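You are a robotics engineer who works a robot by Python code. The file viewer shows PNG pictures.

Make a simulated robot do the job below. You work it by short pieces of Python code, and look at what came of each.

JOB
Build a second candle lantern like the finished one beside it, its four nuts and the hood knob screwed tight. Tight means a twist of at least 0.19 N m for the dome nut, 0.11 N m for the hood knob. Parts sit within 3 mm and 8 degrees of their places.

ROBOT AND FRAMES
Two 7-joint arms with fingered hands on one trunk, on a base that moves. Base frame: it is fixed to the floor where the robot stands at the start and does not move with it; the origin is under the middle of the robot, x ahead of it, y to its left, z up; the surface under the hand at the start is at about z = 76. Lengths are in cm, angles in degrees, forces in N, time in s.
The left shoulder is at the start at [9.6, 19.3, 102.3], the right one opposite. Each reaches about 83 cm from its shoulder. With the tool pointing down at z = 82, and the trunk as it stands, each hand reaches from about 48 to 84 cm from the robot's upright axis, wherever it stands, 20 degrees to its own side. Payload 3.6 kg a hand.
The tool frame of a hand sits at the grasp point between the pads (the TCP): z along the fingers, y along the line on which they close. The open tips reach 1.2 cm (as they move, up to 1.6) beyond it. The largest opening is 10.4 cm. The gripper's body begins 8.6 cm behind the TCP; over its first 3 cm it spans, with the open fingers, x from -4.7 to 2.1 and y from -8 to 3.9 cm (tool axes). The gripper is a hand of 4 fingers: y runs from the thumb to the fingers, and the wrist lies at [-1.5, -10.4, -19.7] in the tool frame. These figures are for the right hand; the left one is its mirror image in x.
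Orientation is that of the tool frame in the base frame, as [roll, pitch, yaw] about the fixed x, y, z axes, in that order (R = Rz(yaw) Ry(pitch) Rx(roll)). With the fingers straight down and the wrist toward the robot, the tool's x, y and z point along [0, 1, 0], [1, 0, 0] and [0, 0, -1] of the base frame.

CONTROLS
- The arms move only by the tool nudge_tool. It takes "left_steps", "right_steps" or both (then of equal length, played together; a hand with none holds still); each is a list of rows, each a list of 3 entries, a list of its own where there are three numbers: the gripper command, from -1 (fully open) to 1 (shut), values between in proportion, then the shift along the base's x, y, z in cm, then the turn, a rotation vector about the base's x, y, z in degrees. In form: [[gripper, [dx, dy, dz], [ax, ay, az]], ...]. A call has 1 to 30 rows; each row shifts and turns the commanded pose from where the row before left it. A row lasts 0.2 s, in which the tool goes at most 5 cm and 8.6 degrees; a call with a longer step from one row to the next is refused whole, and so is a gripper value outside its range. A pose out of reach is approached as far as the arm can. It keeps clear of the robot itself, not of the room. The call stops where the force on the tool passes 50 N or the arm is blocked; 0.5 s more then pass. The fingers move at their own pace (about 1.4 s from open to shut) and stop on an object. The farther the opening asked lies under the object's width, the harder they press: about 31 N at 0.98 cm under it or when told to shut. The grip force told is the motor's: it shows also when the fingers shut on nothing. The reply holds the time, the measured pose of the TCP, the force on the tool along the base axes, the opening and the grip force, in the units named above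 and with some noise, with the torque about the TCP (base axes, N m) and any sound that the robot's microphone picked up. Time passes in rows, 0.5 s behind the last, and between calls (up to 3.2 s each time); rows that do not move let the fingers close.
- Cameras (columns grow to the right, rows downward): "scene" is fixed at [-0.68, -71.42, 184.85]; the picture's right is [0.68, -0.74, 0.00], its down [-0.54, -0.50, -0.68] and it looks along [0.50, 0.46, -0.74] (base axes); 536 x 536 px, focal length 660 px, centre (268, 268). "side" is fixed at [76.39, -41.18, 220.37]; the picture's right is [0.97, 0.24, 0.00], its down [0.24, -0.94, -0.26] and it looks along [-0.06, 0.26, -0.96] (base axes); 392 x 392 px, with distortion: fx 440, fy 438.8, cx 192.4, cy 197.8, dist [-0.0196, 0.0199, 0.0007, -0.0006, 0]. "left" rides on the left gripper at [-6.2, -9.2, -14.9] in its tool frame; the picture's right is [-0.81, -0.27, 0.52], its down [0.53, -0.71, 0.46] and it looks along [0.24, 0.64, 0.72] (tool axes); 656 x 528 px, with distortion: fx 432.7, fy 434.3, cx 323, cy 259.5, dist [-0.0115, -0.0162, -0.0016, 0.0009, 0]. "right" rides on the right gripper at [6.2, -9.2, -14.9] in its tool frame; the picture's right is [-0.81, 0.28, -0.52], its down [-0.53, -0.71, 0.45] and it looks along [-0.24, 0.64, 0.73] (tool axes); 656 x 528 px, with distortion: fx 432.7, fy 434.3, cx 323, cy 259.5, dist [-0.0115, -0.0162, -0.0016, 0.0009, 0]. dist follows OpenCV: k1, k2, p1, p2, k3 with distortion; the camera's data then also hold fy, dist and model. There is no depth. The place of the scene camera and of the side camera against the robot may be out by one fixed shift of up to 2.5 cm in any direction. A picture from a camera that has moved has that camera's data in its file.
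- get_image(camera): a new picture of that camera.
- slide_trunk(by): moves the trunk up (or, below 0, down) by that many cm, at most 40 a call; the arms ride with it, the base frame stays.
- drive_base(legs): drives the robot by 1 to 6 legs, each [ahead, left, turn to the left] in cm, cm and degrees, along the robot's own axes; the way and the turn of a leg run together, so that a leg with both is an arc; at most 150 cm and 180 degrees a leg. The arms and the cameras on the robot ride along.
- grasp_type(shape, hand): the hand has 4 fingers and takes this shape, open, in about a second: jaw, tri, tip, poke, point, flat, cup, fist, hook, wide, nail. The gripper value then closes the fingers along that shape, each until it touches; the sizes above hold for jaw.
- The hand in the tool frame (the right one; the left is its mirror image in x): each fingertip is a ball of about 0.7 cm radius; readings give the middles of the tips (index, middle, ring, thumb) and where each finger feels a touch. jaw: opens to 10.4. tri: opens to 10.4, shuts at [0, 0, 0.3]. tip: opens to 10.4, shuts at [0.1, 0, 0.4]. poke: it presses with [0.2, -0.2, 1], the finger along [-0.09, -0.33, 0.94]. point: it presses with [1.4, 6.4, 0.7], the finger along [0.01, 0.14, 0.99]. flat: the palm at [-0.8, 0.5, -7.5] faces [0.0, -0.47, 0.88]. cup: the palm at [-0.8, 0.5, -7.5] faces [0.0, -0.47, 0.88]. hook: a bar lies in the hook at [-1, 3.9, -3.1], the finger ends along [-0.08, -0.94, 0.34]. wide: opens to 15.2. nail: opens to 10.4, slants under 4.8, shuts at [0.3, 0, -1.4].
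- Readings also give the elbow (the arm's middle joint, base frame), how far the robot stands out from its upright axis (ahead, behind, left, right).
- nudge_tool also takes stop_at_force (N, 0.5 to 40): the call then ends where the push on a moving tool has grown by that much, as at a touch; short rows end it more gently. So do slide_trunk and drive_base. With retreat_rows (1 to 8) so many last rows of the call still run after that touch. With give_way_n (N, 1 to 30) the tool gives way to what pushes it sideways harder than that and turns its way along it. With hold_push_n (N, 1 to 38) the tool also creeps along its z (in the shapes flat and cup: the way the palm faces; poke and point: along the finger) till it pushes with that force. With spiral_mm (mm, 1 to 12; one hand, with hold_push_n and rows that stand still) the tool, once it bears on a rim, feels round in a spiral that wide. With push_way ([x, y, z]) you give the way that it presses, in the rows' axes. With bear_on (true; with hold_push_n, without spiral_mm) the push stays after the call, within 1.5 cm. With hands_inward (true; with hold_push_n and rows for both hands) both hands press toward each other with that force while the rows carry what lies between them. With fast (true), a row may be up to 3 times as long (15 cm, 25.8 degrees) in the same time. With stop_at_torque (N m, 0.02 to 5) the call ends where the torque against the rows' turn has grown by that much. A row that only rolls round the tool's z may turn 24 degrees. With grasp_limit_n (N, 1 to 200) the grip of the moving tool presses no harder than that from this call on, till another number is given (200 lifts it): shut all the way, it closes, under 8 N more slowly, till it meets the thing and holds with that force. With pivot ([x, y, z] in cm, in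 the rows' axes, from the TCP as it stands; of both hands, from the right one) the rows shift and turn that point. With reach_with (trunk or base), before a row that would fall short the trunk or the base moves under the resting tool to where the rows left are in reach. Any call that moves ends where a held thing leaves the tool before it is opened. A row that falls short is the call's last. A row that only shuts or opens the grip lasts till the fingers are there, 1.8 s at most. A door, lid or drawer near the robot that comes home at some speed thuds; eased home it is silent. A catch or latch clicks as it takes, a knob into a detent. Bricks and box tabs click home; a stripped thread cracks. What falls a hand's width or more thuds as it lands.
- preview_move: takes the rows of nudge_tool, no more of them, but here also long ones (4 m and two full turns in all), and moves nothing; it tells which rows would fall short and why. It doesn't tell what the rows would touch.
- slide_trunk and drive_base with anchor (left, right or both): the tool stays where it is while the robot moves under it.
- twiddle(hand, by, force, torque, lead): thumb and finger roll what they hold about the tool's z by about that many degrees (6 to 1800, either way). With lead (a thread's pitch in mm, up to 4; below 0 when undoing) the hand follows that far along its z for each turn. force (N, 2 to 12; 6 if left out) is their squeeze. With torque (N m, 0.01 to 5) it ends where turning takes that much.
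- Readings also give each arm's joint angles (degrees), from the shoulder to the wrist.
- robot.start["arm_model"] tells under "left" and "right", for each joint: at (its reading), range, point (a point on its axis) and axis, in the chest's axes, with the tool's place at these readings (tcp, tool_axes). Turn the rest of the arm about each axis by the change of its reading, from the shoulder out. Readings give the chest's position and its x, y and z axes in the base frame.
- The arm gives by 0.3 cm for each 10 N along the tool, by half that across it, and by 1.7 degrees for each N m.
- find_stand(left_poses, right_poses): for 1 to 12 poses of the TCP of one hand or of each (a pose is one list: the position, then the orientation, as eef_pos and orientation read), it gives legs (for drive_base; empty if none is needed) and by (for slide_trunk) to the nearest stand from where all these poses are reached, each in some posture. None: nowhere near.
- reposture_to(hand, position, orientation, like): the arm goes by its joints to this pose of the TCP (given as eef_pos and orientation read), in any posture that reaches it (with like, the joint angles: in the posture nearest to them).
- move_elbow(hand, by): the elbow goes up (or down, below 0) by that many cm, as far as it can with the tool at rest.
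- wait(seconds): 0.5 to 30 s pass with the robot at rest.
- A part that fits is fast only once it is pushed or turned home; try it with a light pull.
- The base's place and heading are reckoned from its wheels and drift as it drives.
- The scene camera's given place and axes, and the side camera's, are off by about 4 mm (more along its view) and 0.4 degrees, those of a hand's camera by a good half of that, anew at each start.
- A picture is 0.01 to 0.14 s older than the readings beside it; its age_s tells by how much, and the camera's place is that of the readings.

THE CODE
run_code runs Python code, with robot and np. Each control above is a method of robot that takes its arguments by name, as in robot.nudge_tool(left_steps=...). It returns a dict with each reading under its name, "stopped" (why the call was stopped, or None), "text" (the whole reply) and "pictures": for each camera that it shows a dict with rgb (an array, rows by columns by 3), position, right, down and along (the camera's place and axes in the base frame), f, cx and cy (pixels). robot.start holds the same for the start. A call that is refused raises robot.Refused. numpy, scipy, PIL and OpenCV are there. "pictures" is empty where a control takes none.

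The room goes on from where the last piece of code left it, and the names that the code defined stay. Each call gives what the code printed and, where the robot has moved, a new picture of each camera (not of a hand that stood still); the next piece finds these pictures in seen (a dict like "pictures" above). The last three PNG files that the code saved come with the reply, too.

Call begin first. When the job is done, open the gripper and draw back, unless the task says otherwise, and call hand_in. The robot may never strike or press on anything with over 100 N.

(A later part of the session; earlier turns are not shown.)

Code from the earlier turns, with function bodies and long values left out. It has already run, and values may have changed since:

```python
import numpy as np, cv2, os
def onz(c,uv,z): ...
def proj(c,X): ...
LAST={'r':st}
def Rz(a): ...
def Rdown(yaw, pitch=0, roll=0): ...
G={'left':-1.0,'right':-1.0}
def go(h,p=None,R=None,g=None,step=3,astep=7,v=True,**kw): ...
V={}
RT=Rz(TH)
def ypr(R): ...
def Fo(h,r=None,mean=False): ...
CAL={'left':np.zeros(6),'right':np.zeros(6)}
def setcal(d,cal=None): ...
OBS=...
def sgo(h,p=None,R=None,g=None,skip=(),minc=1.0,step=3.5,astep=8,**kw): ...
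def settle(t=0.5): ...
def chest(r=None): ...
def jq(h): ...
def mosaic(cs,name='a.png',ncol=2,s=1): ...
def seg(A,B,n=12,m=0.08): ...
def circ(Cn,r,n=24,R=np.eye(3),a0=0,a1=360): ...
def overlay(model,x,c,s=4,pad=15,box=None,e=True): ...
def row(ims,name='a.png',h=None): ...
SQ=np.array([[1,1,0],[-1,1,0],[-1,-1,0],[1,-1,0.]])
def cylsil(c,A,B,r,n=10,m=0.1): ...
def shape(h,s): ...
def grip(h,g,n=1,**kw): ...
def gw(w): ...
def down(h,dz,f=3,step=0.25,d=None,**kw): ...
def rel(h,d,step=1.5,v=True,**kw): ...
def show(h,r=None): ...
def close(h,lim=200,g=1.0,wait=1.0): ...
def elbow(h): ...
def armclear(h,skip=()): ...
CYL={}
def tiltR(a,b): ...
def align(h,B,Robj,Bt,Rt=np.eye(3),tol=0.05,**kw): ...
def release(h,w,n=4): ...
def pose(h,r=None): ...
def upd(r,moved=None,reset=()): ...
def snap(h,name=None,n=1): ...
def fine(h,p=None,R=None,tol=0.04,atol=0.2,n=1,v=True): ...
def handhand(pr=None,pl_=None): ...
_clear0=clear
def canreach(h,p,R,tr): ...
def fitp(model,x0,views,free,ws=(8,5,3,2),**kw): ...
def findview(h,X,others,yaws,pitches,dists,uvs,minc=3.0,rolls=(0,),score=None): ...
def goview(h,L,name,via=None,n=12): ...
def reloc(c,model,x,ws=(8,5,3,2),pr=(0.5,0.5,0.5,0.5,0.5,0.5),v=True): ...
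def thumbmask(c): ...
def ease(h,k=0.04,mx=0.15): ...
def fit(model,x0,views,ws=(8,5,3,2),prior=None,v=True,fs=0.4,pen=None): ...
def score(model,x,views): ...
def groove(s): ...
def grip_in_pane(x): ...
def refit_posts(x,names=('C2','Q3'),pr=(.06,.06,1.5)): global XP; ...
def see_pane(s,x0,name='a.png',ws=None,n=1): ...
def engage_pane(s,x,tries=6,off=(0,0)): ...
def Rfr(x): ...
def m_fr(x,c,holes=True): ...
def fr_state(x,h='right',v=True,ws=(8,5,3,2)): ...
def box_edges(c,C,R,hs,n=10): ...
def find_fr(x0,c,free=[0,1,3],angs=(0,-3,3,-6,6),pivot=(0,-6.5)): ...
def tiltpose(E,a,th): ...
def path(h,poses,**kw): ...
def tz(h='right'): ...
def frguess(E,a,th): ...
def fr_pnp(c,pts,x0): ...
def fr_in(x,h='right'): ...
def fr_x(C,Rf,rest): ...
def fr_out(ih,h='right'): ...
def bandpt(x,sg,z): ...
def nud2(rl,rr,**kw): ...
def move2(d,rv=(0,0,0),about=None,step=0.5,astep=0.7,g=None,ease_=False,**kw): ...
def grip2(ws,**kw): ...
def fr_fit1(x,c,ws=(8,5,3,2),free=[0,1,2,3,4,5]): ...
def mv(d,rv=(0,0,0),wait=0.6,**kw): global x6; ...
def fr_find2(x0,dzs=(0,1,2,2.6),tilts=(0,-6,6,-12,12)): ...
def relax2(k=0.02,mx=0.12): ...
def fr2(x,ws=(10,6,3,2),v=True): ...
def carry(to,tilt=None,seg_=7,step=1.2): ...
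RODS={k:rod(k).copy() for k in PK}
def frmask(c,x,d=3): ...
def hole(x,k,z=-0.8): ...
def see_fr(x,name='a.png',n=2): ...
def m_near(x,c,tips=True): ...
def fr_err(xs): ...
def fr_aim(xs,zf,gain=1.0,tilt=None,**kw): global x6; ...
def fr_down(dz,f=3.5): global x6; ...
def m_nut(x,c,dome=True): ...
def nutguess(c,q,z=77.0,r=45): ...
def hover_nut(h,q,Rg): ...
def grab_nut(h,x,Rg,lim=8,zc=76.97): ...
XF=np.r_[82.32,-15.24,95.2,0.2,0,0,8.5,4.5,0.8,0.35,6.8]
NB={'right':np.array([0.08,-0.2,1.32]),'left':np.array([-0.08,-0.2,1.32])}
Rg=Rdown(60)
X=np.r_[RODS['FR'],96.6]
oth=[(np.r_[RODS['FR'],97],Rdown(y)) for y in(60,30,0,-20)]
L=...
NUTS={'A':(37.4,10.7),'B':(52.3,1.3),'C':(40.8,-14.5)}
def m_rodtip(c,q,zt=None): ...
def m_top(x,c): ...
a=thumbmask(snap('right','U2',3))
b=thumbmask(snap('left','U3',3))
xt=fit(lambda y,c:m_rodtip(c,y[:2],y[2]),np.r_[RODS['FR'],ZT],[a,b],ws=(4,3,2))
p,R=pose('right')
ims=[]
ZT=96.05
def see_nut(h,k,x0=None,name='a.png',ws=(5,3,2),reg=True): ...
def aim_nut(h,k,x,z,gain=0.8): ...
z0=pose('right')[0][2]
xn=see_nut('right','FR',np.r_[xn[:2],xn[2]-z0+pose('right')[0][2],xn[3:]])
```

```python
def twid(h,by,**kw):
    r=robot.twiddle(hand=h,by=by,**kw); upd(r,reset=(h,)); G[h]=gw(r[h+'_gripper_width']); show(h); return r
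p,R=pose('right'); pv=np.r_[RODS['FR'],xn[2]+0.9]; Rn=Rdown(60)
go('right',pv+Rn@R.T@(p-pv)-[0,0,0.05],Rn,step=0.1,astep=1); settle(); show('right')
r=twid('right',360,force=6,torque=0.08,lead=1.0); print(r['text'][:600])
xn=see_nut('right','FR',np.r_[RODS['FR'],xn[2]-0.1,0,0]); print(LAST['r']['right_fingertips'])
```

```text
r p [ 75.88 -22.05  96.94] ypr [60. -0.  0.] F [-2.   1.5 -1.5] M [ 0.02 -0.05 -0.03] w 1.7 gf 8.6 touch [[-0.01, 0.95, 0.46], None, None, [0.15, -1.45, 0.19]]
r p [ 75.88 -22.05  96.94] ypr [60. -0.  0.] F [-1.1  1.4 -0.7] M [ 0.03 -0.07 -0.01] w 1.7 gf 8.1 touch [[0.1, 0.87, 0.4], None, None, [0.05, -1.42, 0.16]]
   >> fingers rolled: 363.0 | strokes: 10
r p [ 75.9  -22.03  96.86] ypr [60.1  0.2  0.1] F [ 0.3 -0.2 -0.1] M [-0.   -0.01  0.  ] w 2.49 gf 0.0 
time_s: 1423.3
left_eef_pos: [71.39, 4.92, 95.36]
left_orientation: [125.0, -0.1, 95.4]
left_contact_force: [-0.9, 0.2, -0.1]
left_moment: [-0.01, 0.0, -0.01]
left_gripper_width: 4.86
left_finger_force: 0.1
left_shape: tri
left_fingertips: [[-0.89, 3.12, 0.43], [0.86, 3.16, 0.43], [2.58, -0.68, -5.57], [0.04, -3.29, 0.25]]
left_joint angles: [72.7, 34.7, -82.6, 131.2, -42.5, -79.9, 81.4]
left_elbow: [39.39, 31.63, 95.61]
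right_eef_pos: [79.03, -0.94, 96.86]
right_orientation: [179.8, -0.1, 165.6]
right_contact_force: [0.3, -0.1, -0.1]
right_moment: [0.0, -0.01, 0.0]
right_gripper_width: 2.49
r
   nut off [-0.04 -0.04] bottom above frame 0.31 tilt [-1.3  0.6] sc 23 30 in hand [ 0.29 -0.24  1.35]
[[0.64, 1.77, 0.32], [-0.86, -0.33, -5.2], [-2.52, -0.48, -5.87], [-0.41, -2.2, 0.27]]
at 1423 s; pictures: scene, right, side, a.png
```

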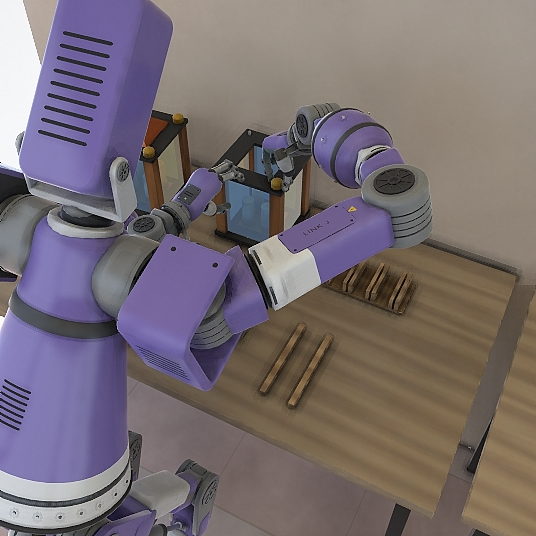

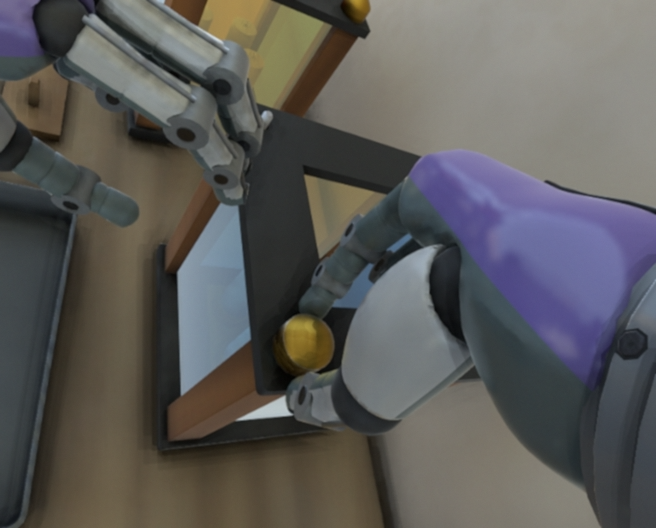

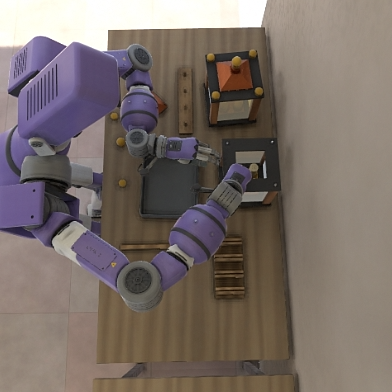

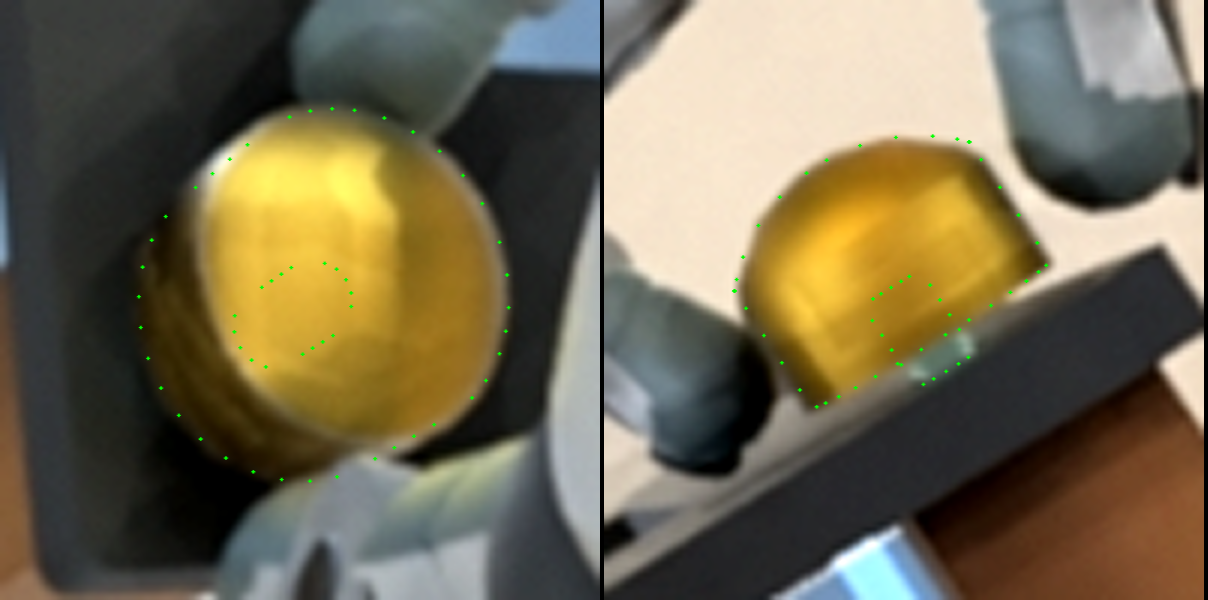

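```python
def centre_on(h,q,z=None,c=(0.1,-0.2)):
    p,R=pose(h); t=np.r_[q,0]-R@np.array([c[0]*(1 if h=='right' else -1),c[1],0]); t[2]=p[2] if z is None else z; fine(h,t,R,v=False)
centre_on('right',xn[:2],c=(0.14,-0.22))
r=twid('right',1080,force=6,torque=0.08,lead=1.0)
xn=see_nut('right','FR',np.r_[RODS['FR'],XF[2]+0.05,0,0]); print(LAST['r']['right_fingertips']); print([l for l in r['text'].split('\n') if not l.startswith(('left','right'))])
```

```text
>> fingers rolled: 968.0 | strokes: 26 | stopped: the twist at the wrist rose to the torque asked for
r p [ 75.73 -21.81  96.64] ypr [34.4  0.9  0.1] F [-0.4 -0.2  0.7] M [ 0.04 -0.    0.02] w 2.27 gf 0.2 touch [[0.28, 1.84, 1.26], None, None, [-0.09, -1.62, 0.13]]
   nut off [-0.15 -0.03] bottom above frame 0.14 tilt [-0.8  0. ] sc 15 28 in hand [-0.05 -0.42  1.29]
[[-0.01, 1.6, 0.42], [-0.75, -0.16, -5.91], [-2.52, -0.39, -6.65], [-0.16, -2.17, 0.32]]
['time_s: 1489.0', 'trunk travel left (down, up): [-38.6, 15.0]', 'robot x, y, heading: [23.72, -8.6, 15.6]', 'stands out: [60.6, 26.2, 41.0, 44.8]', 'chest position: [28.98, -7.32, 116.36]', 'chest axes: [[0.8395, 0.2364, -0.4893], [-0.271, 0.9626, 0.0001], [0.471, 0.1326, 0.8721]]', 'fingers rolled: 968.0', 'strokes: 26', 'stopped: the twist at the wrist rose to the torque asked for']
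at 1489 s; pictures: scene, right, side, a.png
```

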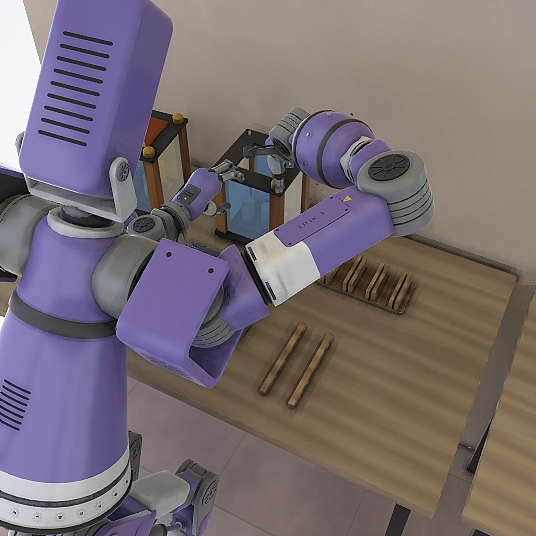

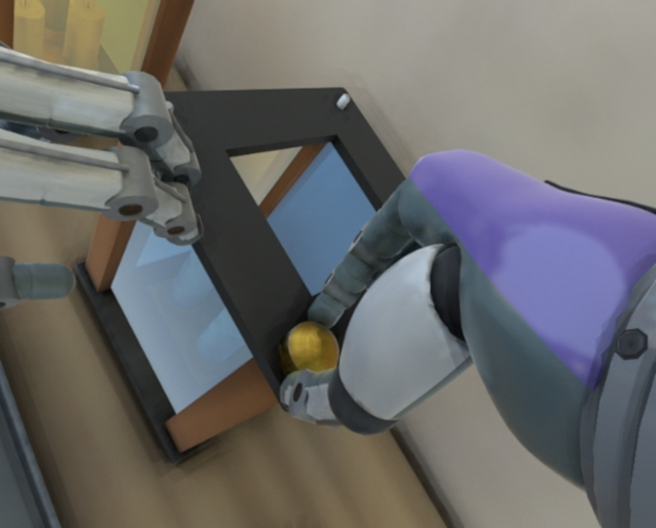

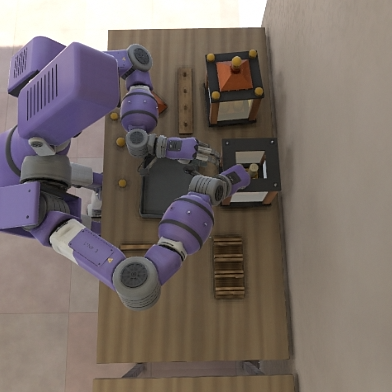

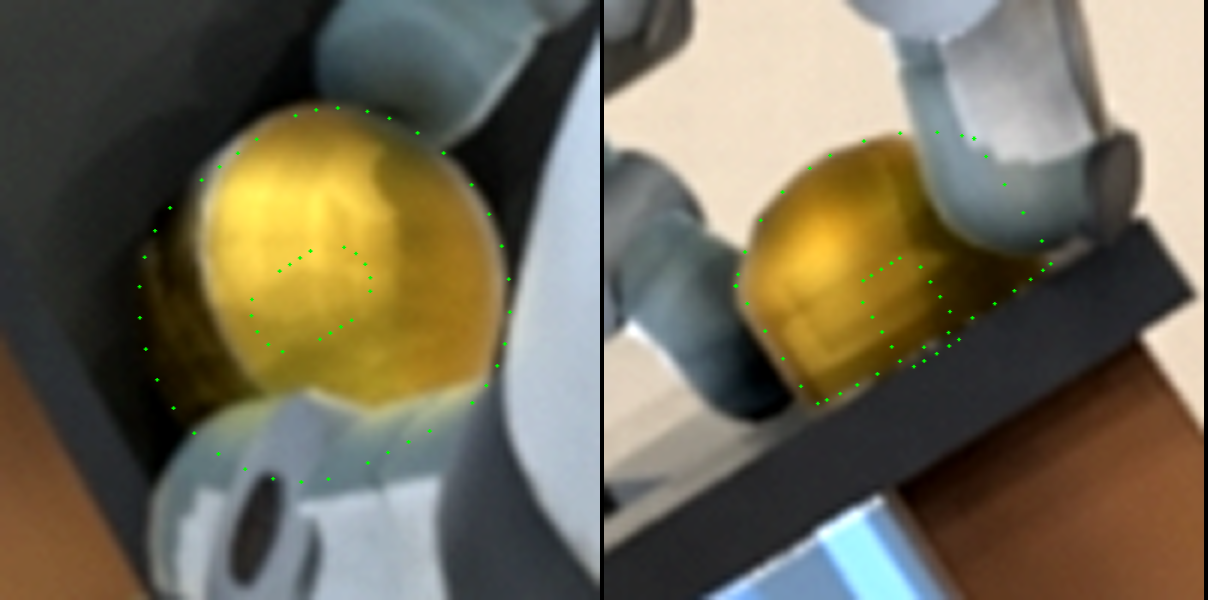

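```python
def Mz(h,q,n=3):
    out=[]
    for i in range(n):
        r=settle(0.5); M=RT.T@np.array(r[h+'_moment']); F=Fo(h,r,True); d=(pose(h)[0]-np.r_[q,0])/100
        out.append(M[2]+d[0]*F[1]-d[1]*F[0])
    return float(np.mean(out))
def turn(h,q,deg,step=2.0,**kw):
    p,R=pose(h); C=np.r_[q,p[2]]; n=max(1,int(np.ceil(abs(deg)/step)))
    return path(h,[(C+Rz(deg*t)@(p-C),Rz(deg*t)@R) for t in np.arange(1,n+1)/n],**kw)
grip('right',gw(3.2),3); rel('right',[0,0,0.15],v=False); go('right',None,Rdown(60),astep=5,v=False)
q=RODS['FR']; p,R=pose('right'); fine('right',np.r_[q,96.72]-Rdown(60)@[0.08,-0.2,0],Rdown(60)); m0=Mz('right',q)
close('right',20); print(LAST['r']['right_fingertips'],m0,Mz('right',q))
for i in range(12):
    turn('right',q,-5); m=Mz('right',q,2)-m0; print(ypr(pose('right')[1]).round(1),'Mz',round(m,3),Fo('right',None,True).round(1),np.array(LAST['r']['right_fingertips'])[[0,3]].round(2).tolist(),LAST['r']['right_finger_force'])
    if abs(m)>0.2: break
```

```text
r p [ 75.74 -21.89  96.72] ypr [60.  0.  0.] F [0.4 0.9 0. ] M [ 0.02 -0.03  0.02] w 3.33 gf 0.0 
r p [ 75.76 -21.89  96.7 ] ypr [60.   0.   0.1] F [ 1.2 -0.2  0.1] M [ 0.03 -0.01 -0.02] w 1.88 gf 11.4 touch [[0.13, 0.9, 0.44], None, None, [0.12, -1.5, 0.24]]
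[[0.09, 1.25, 0.38], [-0.71, -0.2, -5.94], [-2.44, -0.51, -6.63], [-0.05, -2.08, 0.3]] -0.00986994098609865 -0.03205367056371604
[55.   0.   0.1] Mz 0.169 [-3.4  1.9 -0.3] [[0.07, 1.37, 0.42], [-0.15, -2.01, 0.36]] 19.7
[50.1  0.   0.1] Mz 0.185 [-2.5  0.6  0.1] [[0.07, 1.19, 0.31], [-0.06, -2.02, 0.24]] 19.6
[45.1  0.   0.2] Mz 0.162 [-2.9  1.5 -0.3] [[0.07, 1.19, 0.31], [0.19, -1.99, 0.2]] 19.8
[40.1  0.   0. ] Mz 0.045 [ 0.5 -3.9  0.3] [[0.11, 1.23, 0.41], [0.21, -1.94, 0.25]] 19.6
[35.   0.  -0.1] Mz 0.06 [ 1.  -2.9 -0.4] [[0.11, 1.23, 0.41], [-0.02, -1.97, 0.35]] 19.7
[30.   0.  -0.1] Mz 0.116 [-1.5 -3.8  0.3] [[0.09, 1.19, 0.41], [-0.02, -2.04, 0.21]] 20.0
[25.   0.  -0.2] Mz 0.147 [-0.7 -5.3  0.1] [[0.13, 1.16, 0.32], [-0.11, -2.08, 0.32]] 20.0
[20.   0.1 -0.2] Mz 0.134 [-0.9 -4.3  0.2] [[0.11, 1.22, 0.31], [0.11, -1.93, 0.3]] 20.2
[15.1  0.1 -0.1] Mz 0.209 [-0.4 -2.7 -0.2] [[0.11, 1.22, 0.31], [0.11, -1.93, 0.3]] 19.6
at 1516 s; pictures: scene, right, side
```

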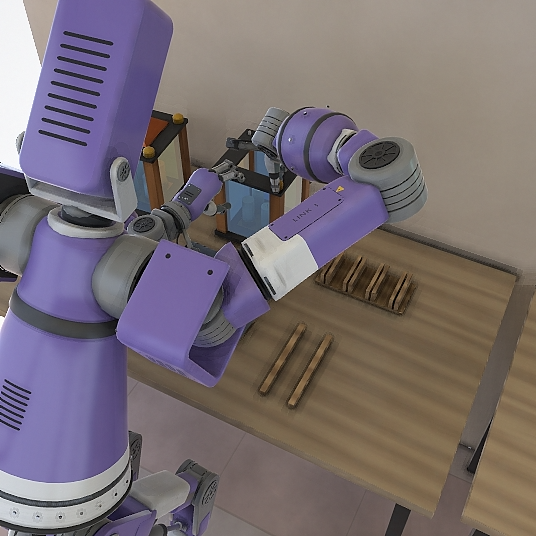

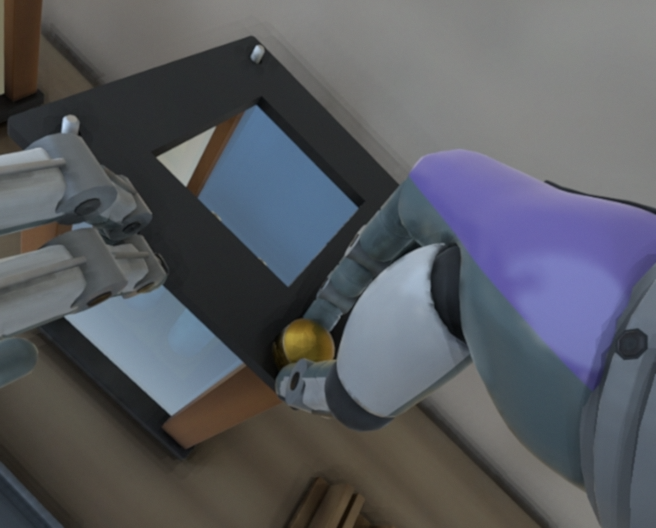

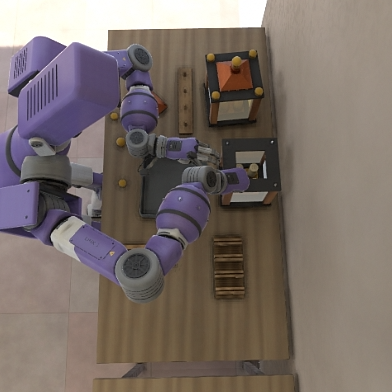

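```python
release('right',3.0); print(Mz('right',q))
turn('right',q,45,5); grip('right',gw(3.0),1,grasp_limit_n=200)
xn=see_nut('right','FR',np.r_[RODS['FR'],XF[2]+0.1,0,0],name='b.png'); centre_on('right',xn[:2],96.72,c=(0.1,-0.22))
r=twid('right',180,force=12,torque=0.27,lead=1.0)
xn=see_nut('right','FR',np.r_[RODS['FR'],XF[2]+0.05,0,0]); print(LAST['r']['right_fingertips'])
```

```text
r p [ 75.94 -22.2   96.59] ypr [15.   0.1 -0. ] F [-0.5 -0.1  0.2] M [-0.02 -0.01  0.  ] w 3.05 gf 0.1 
0.029059385454660927
   nut off [-0.03 -0.02] bottom above frame 0.03 tilt [-2.4 -0.5] sc 20 26 in hand [ 0.27 -0.34  1.37]
   >> fingers rolled: 180.0 | strokes: 4
r p [ 76.59 -20.59  96.55] ypr [-71.1   0.3   0.3] F [1.5 0.8 8. ] M [-0.   -0.09 -0.02] w 2.97 gf 0.0 touch [[0.28, 2.55, 1.18], None, None, [0.34, -2.57, 1.19]]
   nut off [-0.08 -0.04] bottom above frame -0.03 tilt [-0.1 -2.2] sc 5 26 in hand [-1.54  1.05  1.38]
[[0.06, 2.28, 0.42], [-0.89, -0.39, -4.83], [-2.5, -0.71, -5.55], [0.0, -2.32, 0.36]]
at 1542 s; pictures: scene, right, side, b.png, a.png
```

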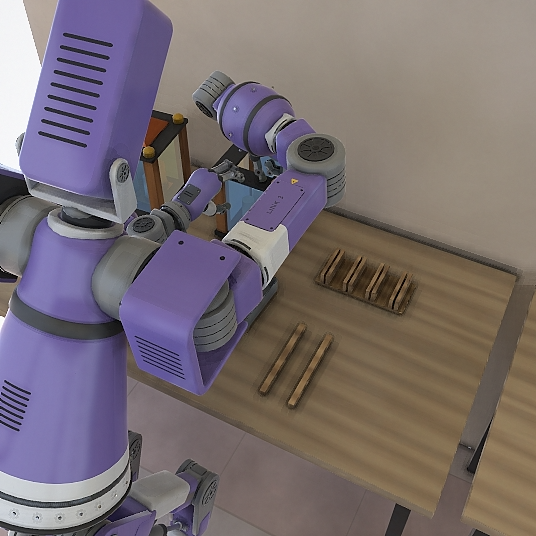

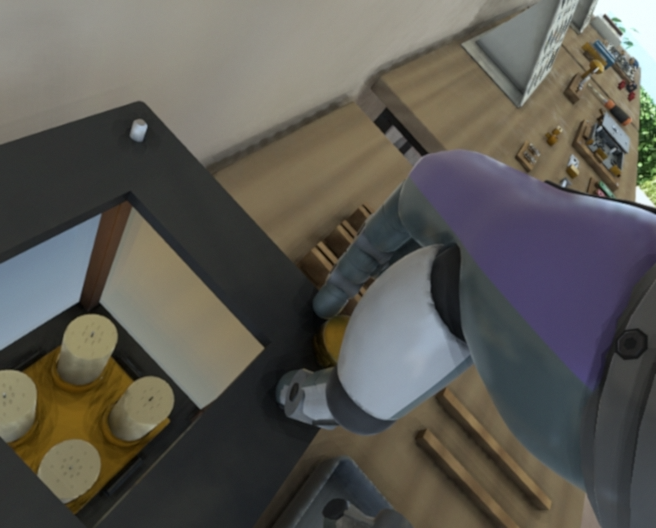

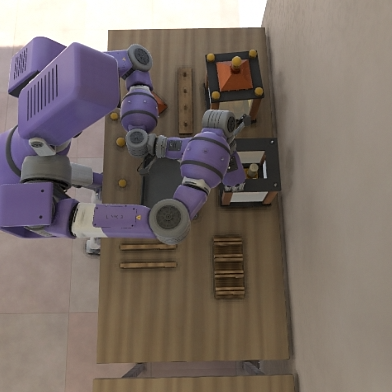

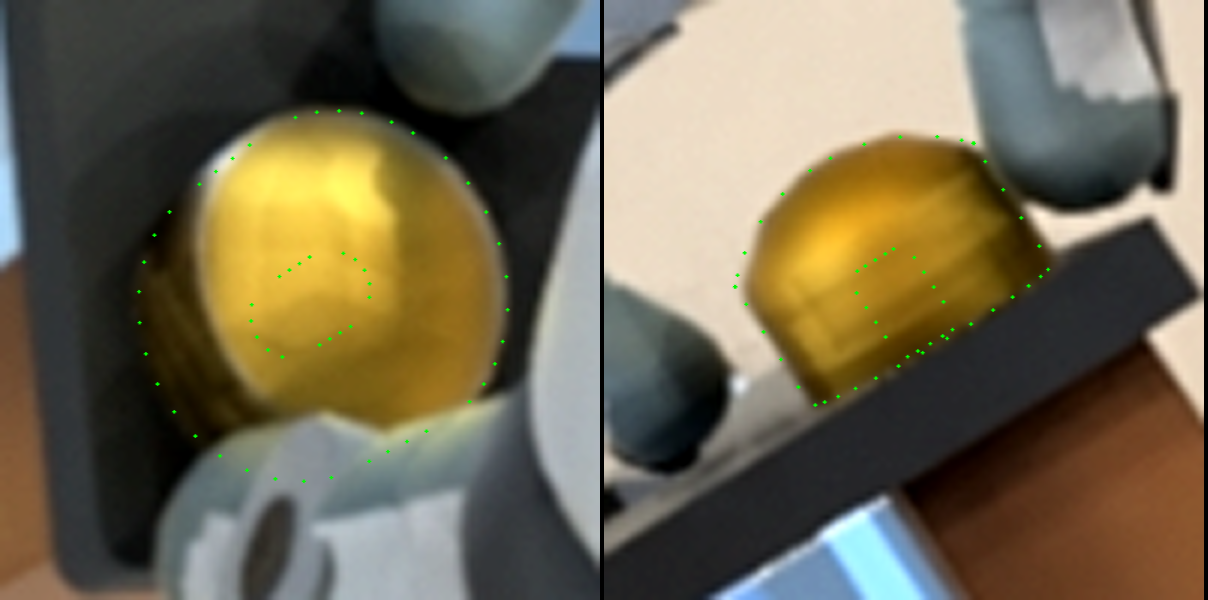

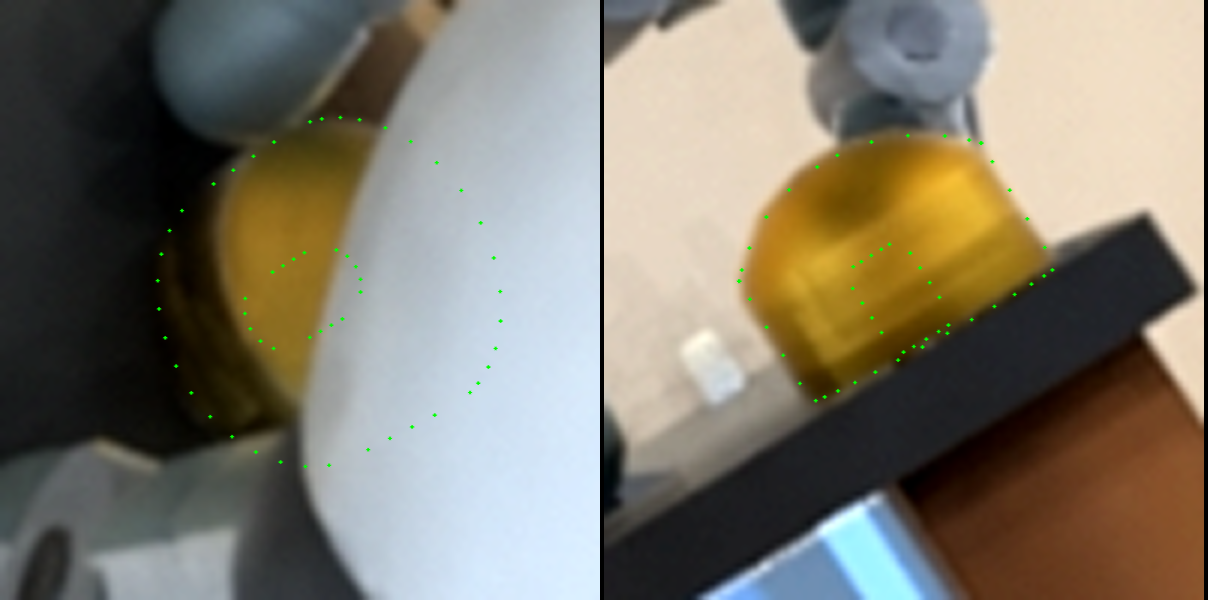

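```python
print(handhand(),jq('right'))
r=down('right',4,4,0.4,d=[0,0,1]); 
sgo('right',np.r_[q,102],Rdown(-20),skip=('rFR',),minc=0.5); sgo('right',np.r_[q,102],Rdown(50),skip=('rFR',)); print(jq('right'),elbow('right'))
shape('right','tri'); grip('right',gw(3.6),3); settle()
a=thumbmask(snap('right','U2',3)); b=thumbmask(snap('left','U3',3))
for c in(a,b): reloc(c,m_top,0,ws=(6,4,2),pr=(.3,.3,.3,.1,.1,.1)); print(c['nreg'],(c['cal']-CAL[c['h']]).round(2))
row([overlay(m_top,0,a,2,box=[100,100,500,500]),overlay(m_top,0,b,2,box=[280,100,656,500])])
```

```text
2.6 [ 123.7   11.3  -93.9   81.    69.2 -115.6  135.6]
r p [ 76.62 -20.62 100.51] ypr [-71.1   0.3   0.3] F [ 0.4 -0.8 -0.4] M [-0.02 -0.01  0.03] w 3.02 gf 0.2 
r p [ 75.57 -22.04 101.98] ypr [-20.    0.1   0. ] F [-0.1  0.4  0.4] M [0.   0.   0.02] w 3.02 gf 0.1 
r p [ 75.57 -22.06 101.99] ypr [50. -0.  0.] F [ 0.8 -0.6  0.4] M [-0.02 -0.03 -0.01] w 3.02 gf 0.0 
[134.4  43.8 -98.4 100.7  96.4 -53.2   7.7] [ 51.52 -53.74 121.41]
reloc [ 0.03  0.12 -0.58  0.12 -0.06  0.27] n 60 med 0.12
46 [-0.03  0.14 -0.2   0.02 -0.01 -0.03]
reloc [ 0.24 -0.48 -0.1  -0.09  0.01  0.06] n 41 med 0.62
13 [ 0.32 -0.23 -0.2  -0.03 -0.01  0.01]
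at 1553 s; pictures: scene, right, side, a.png
```

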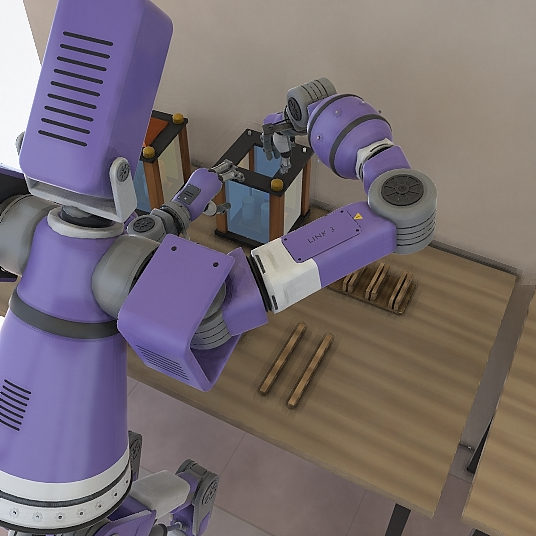

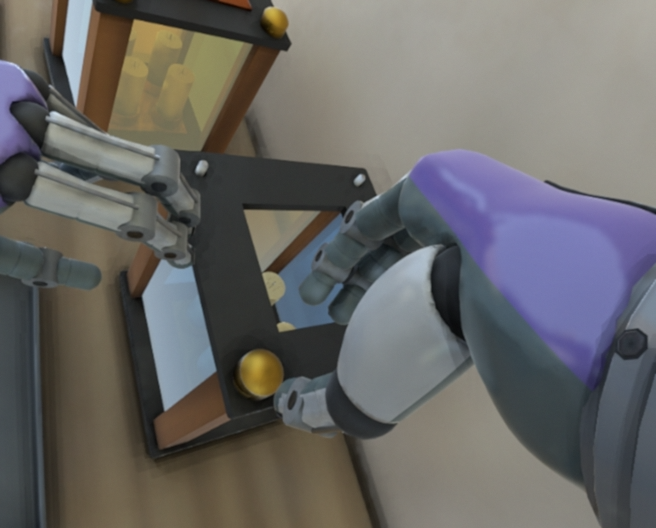

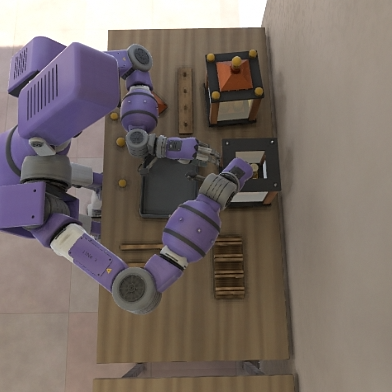

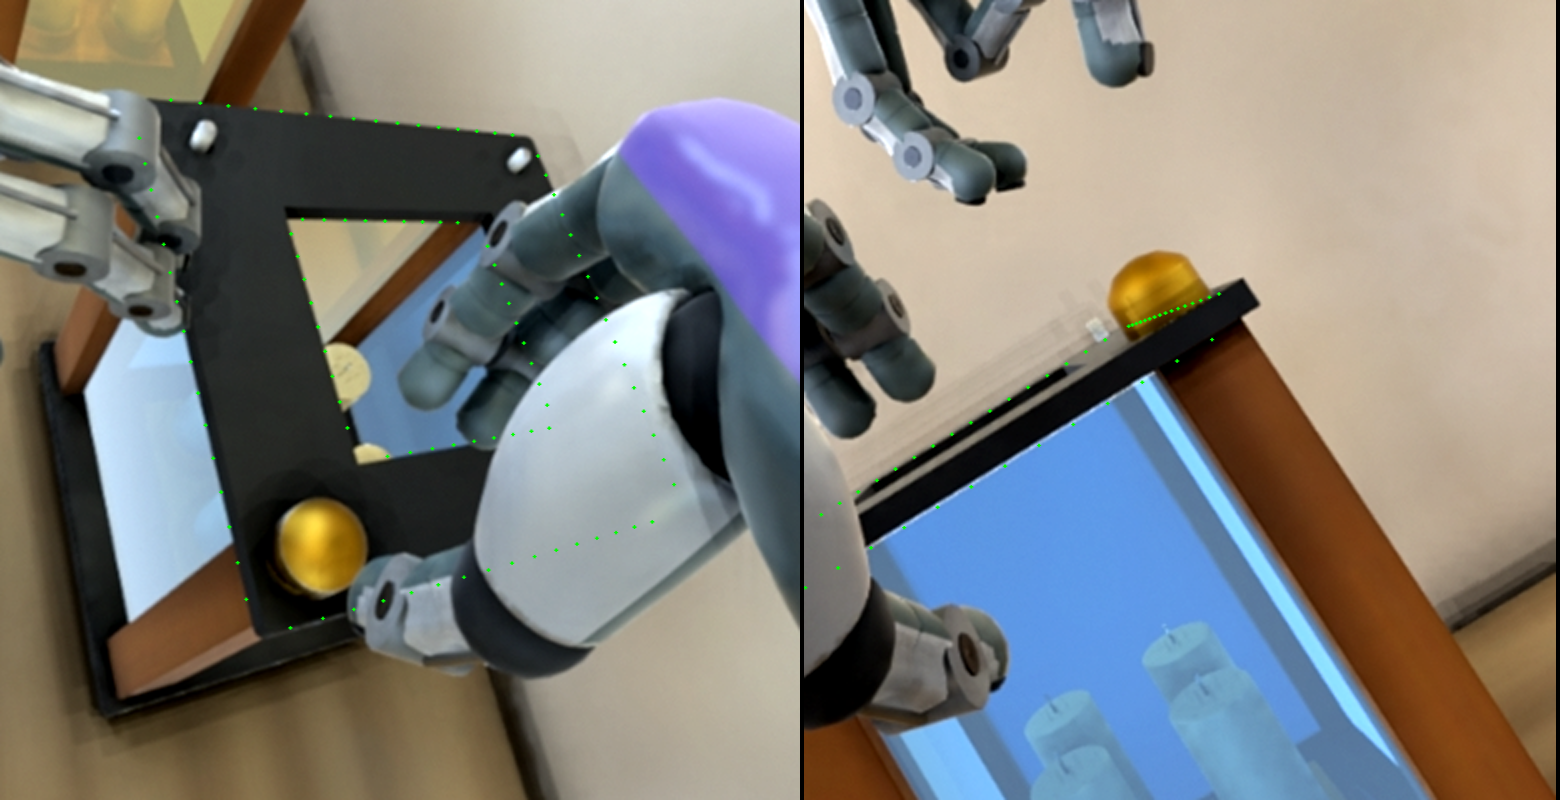

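```python
def nut_here(h,k,z=None):
    c=thumbmask(snap(h,'U2',2)); reloc(c,m_top,0,ws=(4,3,2),pr=(.15,.15,.15,.08,.08,.08),v=False)
    x=fitp(m_nut,np.r_[RODS[k],XF[2] if z is None else z,0,0],[c],[0,1],ws=(5,3,2),v=False); p0=c['position'].copy(); setcal(c); d=c['position']-p0
    print('   nut',(x[:2]-RODS[k]).round(2),'cam shift',d.round(2)); return x[:2]+d[:2]*0.5
def tighten(h,q,tq,deg=40,step=1.2,lim=25,log=True):
    m0=Mz(h,q,2); close(h,lim,wait=1.5); ease(h,0.02,0.1); m1=Mz(h,q,2); y0=ypr(pose(h)[1])[0]
    p,R=pose(h); C=np.r_[q,p[2]]; n=min(30,int(deg/step)); rows=[]
    r=path(h,[(C+Rz(-step*i)@(p-C),Rz(-step*i)@R) for i in range(1,n+1)],stop_at_torque=tq)
    M=RT.T@np.array(r[h+'_moment']); print('turned',(ypr(pose(h)[1])[0]-y0).round(1),'stopped',r['stopped'],'M0',round(m0,3),round(m1,3),'M end',M.round(3),'F',Fo(h).round(1)); print('   held',round(Mz(h,q,3),3)); show(h); return r
Rg=Rdown(60); qn=nut_here('right','FR')
sgo('right',np.r_[qn,98.6]-Rg@[0,-0.05,0],Rg,skip=('rFR',),minc=0.3,step=1.5); settle(); qn=nut_here('right','FR')
r=go('right',np.r_[qn,96.64]-Rg@[0,-0.05,0],Rg,step=0.2,stop_at_force=3)
if not r['stopped']: tighten('right',qn,0.27)
```

```text
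nut [-0.04 -0.04] cam shift [ 0.14  0.17 -0.05]
r p [ 75.63 -22.01  98.64] ypr [60.  0. -0.] F [-0.7 -0.1  0.3] M [-0.02 -0.03 -0.01] w 3.58 gf 0.1 
   nut [-0.05 -0.01] cam shift [0.14 0.08 0.03]
r p [ 75.62 -21.97  96.67] ypr [60. -0.  0.] F [ 0.3 -0.6  0.1] M [ 0.01 -0.02 -0.02] w 3.58 gf 0.0 
r p [ 75.64 -22.03  96.68] ypr [60. -0. -0.] F [-0.3 -2.5 -0.1] M [-0.01 -0.06 -0.02] w 1.48 gf 24.9 touch [[0.69, 1.08, 0.21], [-0.45, 0.93, 0.38], None, [0.06, -1.27, 0.24]]
   >> stopped in row 16 (right hand): the torque grew by the amount asked; the commanded pose is now the measured one
turned -17.1 stopped stopped in row 16 (right hand): the torque grew by the amount asked; the commanded pose is now the measured one M0 -0.005 -0.041 M end [ 0.04 -0.01  0.28] F [-0.4 -0.9  0.1]
   held 0.269
r p [ 75.42 -22.08  96.53] ypr [42.9  0.2  0.1] F [ 0.3 -1.8  0. ] M [ 0.03 -0.01  0.29] w 1.45 gf 24.8 touch [[0.58, 1.19, 0.34], [-0.69, 1.02, 0.49], None, [-0.17, -1.3, 0.36]]
at 1569 s; pictures: scene, right, side
```

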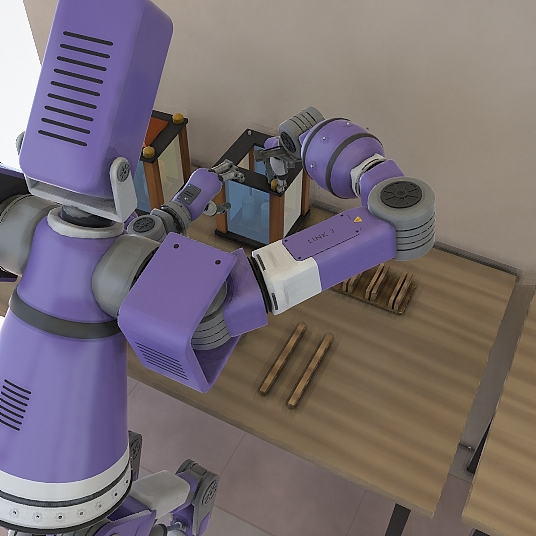

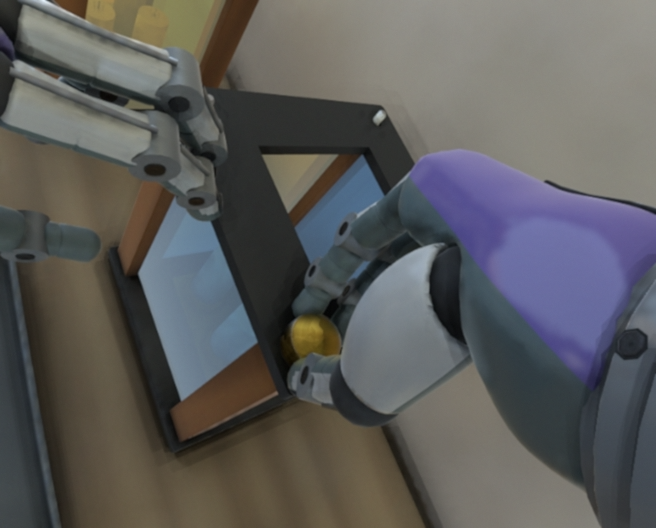

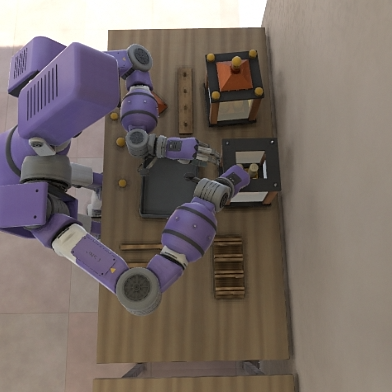

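```python
release('right',3.6); r=down('right',4,3,0.4,d=[0,0,1]); CYL['rFR']=(RODS['FR'][0],RODS['FR'][1],1.2,97.05)
sgo('right',[68,-30,103],Rdown(60))
sgo('left',[62,-8,100],Rdown(-45,30)); print(jq('left'),elbow('left'))
sgo('left',[55,2,98],Rdown(-80,0)); print(jq('left'),elbow('left'),armclear('left')); settle(); snap('left','S0',2)
sgo('left',[50,14,95],Rdown(-85,0)); print(jq('left'),elbow('left'),armclear('left')); settle(); snap('left','S1',2)
mosaic(['S0','S1'])
```

```text
r p [ 75.43 -22.06  96.55] ypr [42.7  0.2  0.1] F [ 0.1 -0.3  1.1] M [ 0.   -0.02  0.01] w 3.66 gf 0.0 touch [[1.14, 2.42, 1.2], None, None, None]
r p [ 75.45 -22.05 100.54] ypr [42.7  0.2  0.1] F [ 0.  -0.3  1.4] M [0.   0.01 0.  ] w 3.69 gf 0.2 
r p [ 68.   -30.01 102.97] ypr [60.1 -0.  -0. ] F [ 0.5 -0.   0.5] M [-0.   -0.01  0.02] w 3.69 gf 0.0 
Traceback (most recent call last):
  File "code199", line 3, in <module>
    sgo('left',[62,-8,100],Rdown(-45,30)); print(jq('left'),elbow('left'))
    ~~~^^^^^^^^^^^^^^^^^^^^^^^^^^^^^^^^^^
  File "code13", line 80, in sgo
    if not t.startswith('every row is in reach'): raise RuntimeError('reach: '+t[:700])
                                                  ^^^^^^^^^^^^^^^^^^^^^^^^^^^^^^^^^^^^^
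RuntimeError: reach: left hand would fall short: row 2, 3 (row 2: joint 4 at its end (1 is at the shoulder); short by 3.2 cm and 11.0 degrees; the last pose is in reach with the trunk moved by 5.0 cm; with reach_with the robot looks for a place from which the rows are in reach)
left fingertips at the last pose, as now bent (base frame): [[64.0, 6.6, 101.2], [64.9, 8.2, 101.3], [60.2, 12.7, 104.5], [59.5, 10.2, 98.1]]
at 1576 s; pictures: scene, right, side
```

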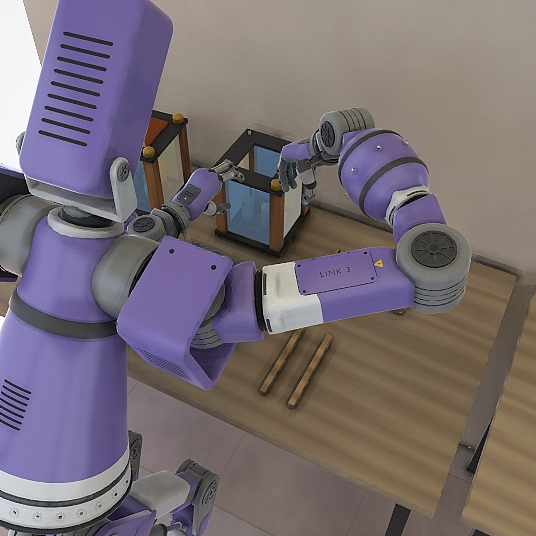

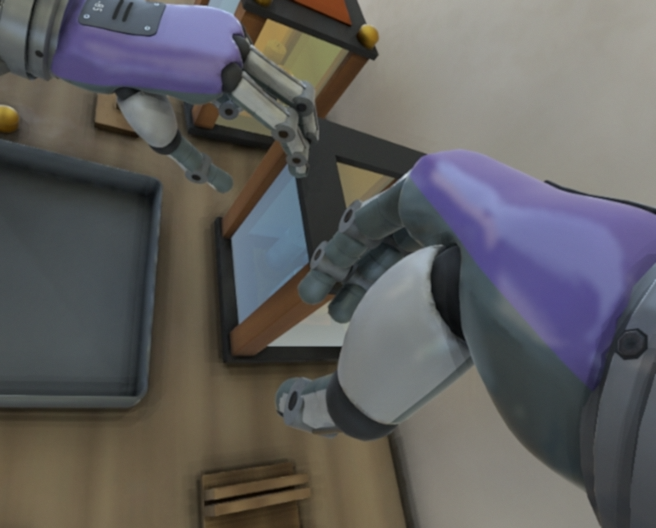

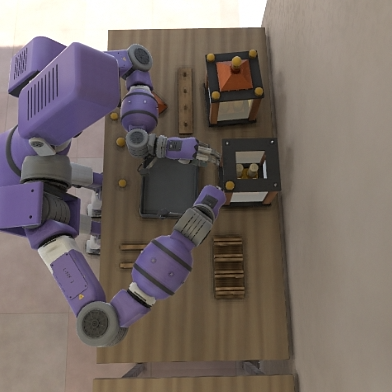

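```python
sgo('left',[68,-12,100],Rdown(-30,25)); print(jq('left'),elbow('left'))
sgo('left',[64,-6,99],Rdown(-55,0)); print(jq('left'),elbow('left'))
sgo('left',[55,2,96],Rdown(-80,0)); print(jq('left'),elbow('left'),armclear('left')); settle(); snap('left','S0',2)
sgo('left',[50,14,93],Rdown(-85,0)); print(jq('left'),elbow('left'),armclear('left')); settle(); snap('left','S1',2)
mosaic(['S0','S1'])
```

```text
l p [ 68.01 -11.96 100.  ] ypr [-30.1  25.    0.1] F [-0.3  0.1  0.1] M [ 0.06  0.03 -0.02] w 4.86 gf 0.0 
[ 96.6  48.7 -69.8 138.8  30.1 -68.1  60.7] [ 49.12  25.94 107.42]
l p [63.97 -6.   99.03] ypr [-55.  -0.   0.] F [-0.5  0.2  0. ] M [-0.02 -0.03 -0.01] w 4.86 gf 0.1 
[108.8  56.3 -70.4 127.7  81.9 -66.3  16.5] [ 47.07  29.05 112.51]
l p [55.01  1.97 96.04] ypr [-80.   0.   0.] F [0.1 0.8 0.6] M [-0.02 -0.03 -0.01] w 4.86 gf 0.0 
[101.   79.1 -68.8 135.4 106.5 -61.2 -28.2] [ 36.    34.51 113.5 ] (20.8, 'fin')
l p [50.03 13.98 93.  ] ypr [-85.   0.   0.] F [-0.6  1.2  0.6] M [-0.04  0.02  0.01] w 4.86 gf 0.0 
[ 98.9 102.  -78.8 130.  122.2 -62.8 -67.7] [ 24.42  35.74 117.45] (23.4, 'fin')
at 1583 s; pictures: scene, left, side, a.png
```

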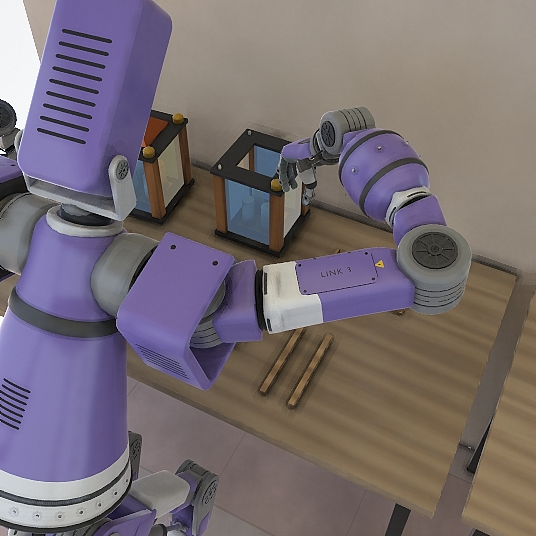

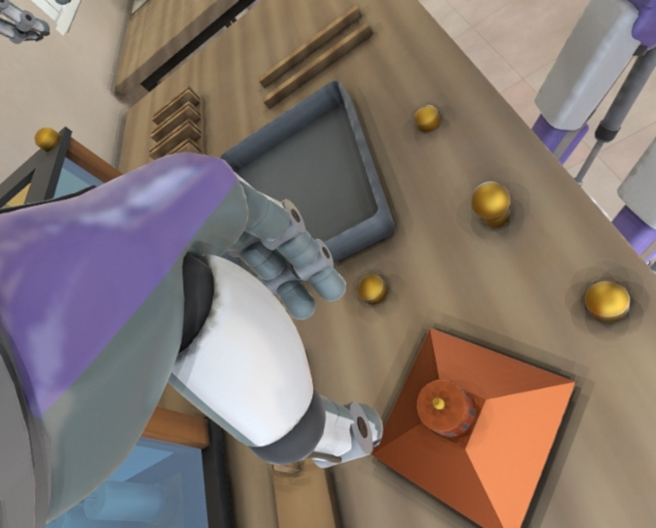

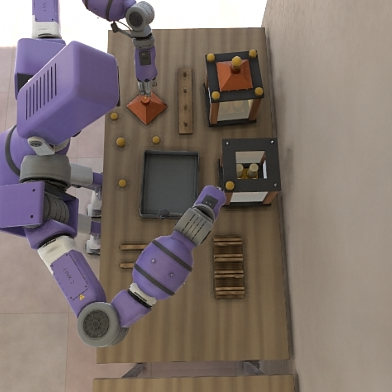

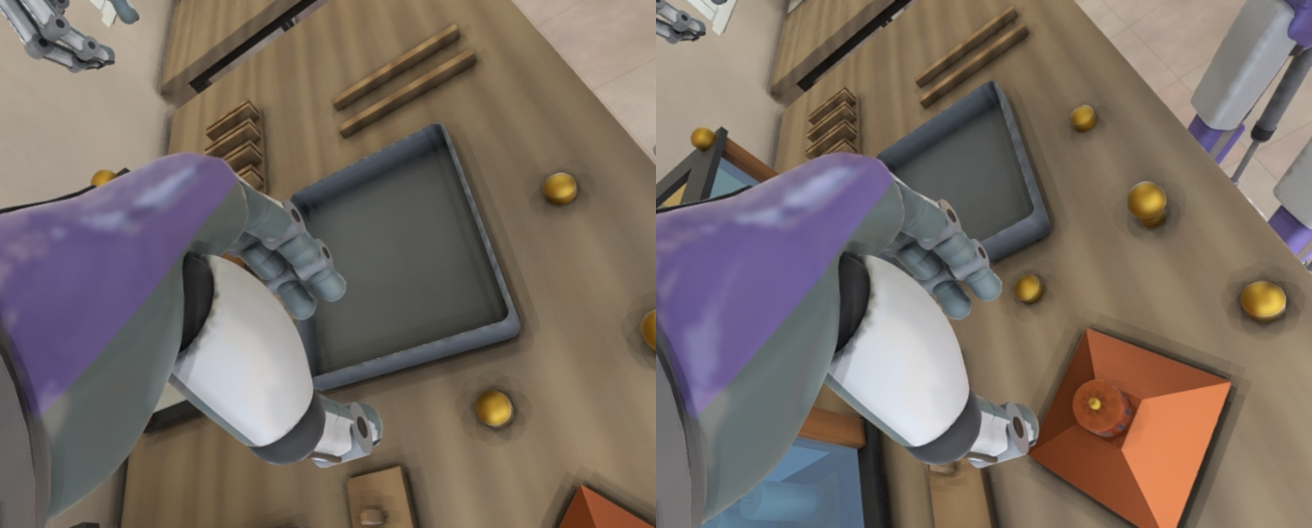

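```python
for n in('S0','S1'): thumbmask(V[n])
for k,q0 in NUTS.items():
    g=nutguess(V['S1'],q0); x=fitp(m_nut,np.r_[g[:2],76,0,0],['S1'] if k=='A' else ['S0','S1'],[0,1],ws=(6,4,2)); NUTS[k]=x[:2].copy(); OBS['nut'+k]=(x[0]-1.2,x[0]+1.2,x[1]-1.2,x[1]+1.2,76,77.8)
c=V['S1']; hc=np.array([onz(c,uv,76.3) for uv in((432,328),(576,381),(372,454))]); print(hc.round(2)); print(onz(c,(491,200),79).round(2))
c=V['S0']; print([onz(c,uv,79.8).round(1) for uv in((440,124),(518,318),(290,197))])
shape('left','tip'); grip('left',gw(4.0),3)
tr=(chest()[0][2]-103.4)/0.967; print(tr)
for k in NUTS:
    print(k,[(y,canreach('left',np.r_[NUTS[k],77.3],Rdown(y),tr),_clear0('left',np.r_[NUTS[k],77.3],Rdown(y),3.7,('table','nut'+k))[0]) for y in(-110,-90,-70,-50,-30,0)])
for y in(10,20,30,45,60,75): print(y,canreach('left',np.r_[RODS['BL'],96.7],Rdown(y),tr),_clear0('left',np.r_[RODS['BL'],96.7],Rdown(y),3.2,('lan','rBL')))
```

```text
fit [37.3  10.63] inliers ['34/37'] med 0.2
fit [52.16  1.28] inliers ['27/32', '31/37'] med 0.64
fit [ 40.75 -14.32] inliers ['34/38', '34/38'] med 0.6
[[48.64  6.92 76.3 ]
 [41.47 14.43 76.3 ]
 [56.36 14.06 76.3 ]]
[40.11  0.62 79.  ]
[array([ 47.2, -25.1,  79.8]), array([48. , -3.3, 79.8]), array([ 65.4, -26.4,  79.8])]
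13.609100310237832
A [(-110, 1, 1.5), (-90, 1, 0.7), (-70, 1, 0.2), (-50, 0, 0.1), (-30, 0, -0.1), (0, 0, -0.8)]
B [(-110, 1, -0.8), (-90, 1, -0.8), (-70, 1, -0.8), (-50, 1, -0.4), (-30, 0, 0.7), (0, 0, 1.7)]
C [(-110, 1, 2.9), (-90, 0, 2.3), (-70, 0, 1.9), (-50, 0, 1.8), (-30, 0, 1.1), (0, 1, 0.5)]
10 1 (0.2, 'wall')
20 1 (0.4, 'wall')
30 1 (0.8, 'wall')
45 1 (1.5, 'wall')
60 1 (2.0, 'wall')
75 0 (0.4, 'wall')
at 1586 s; pictures: scene, left, side
```

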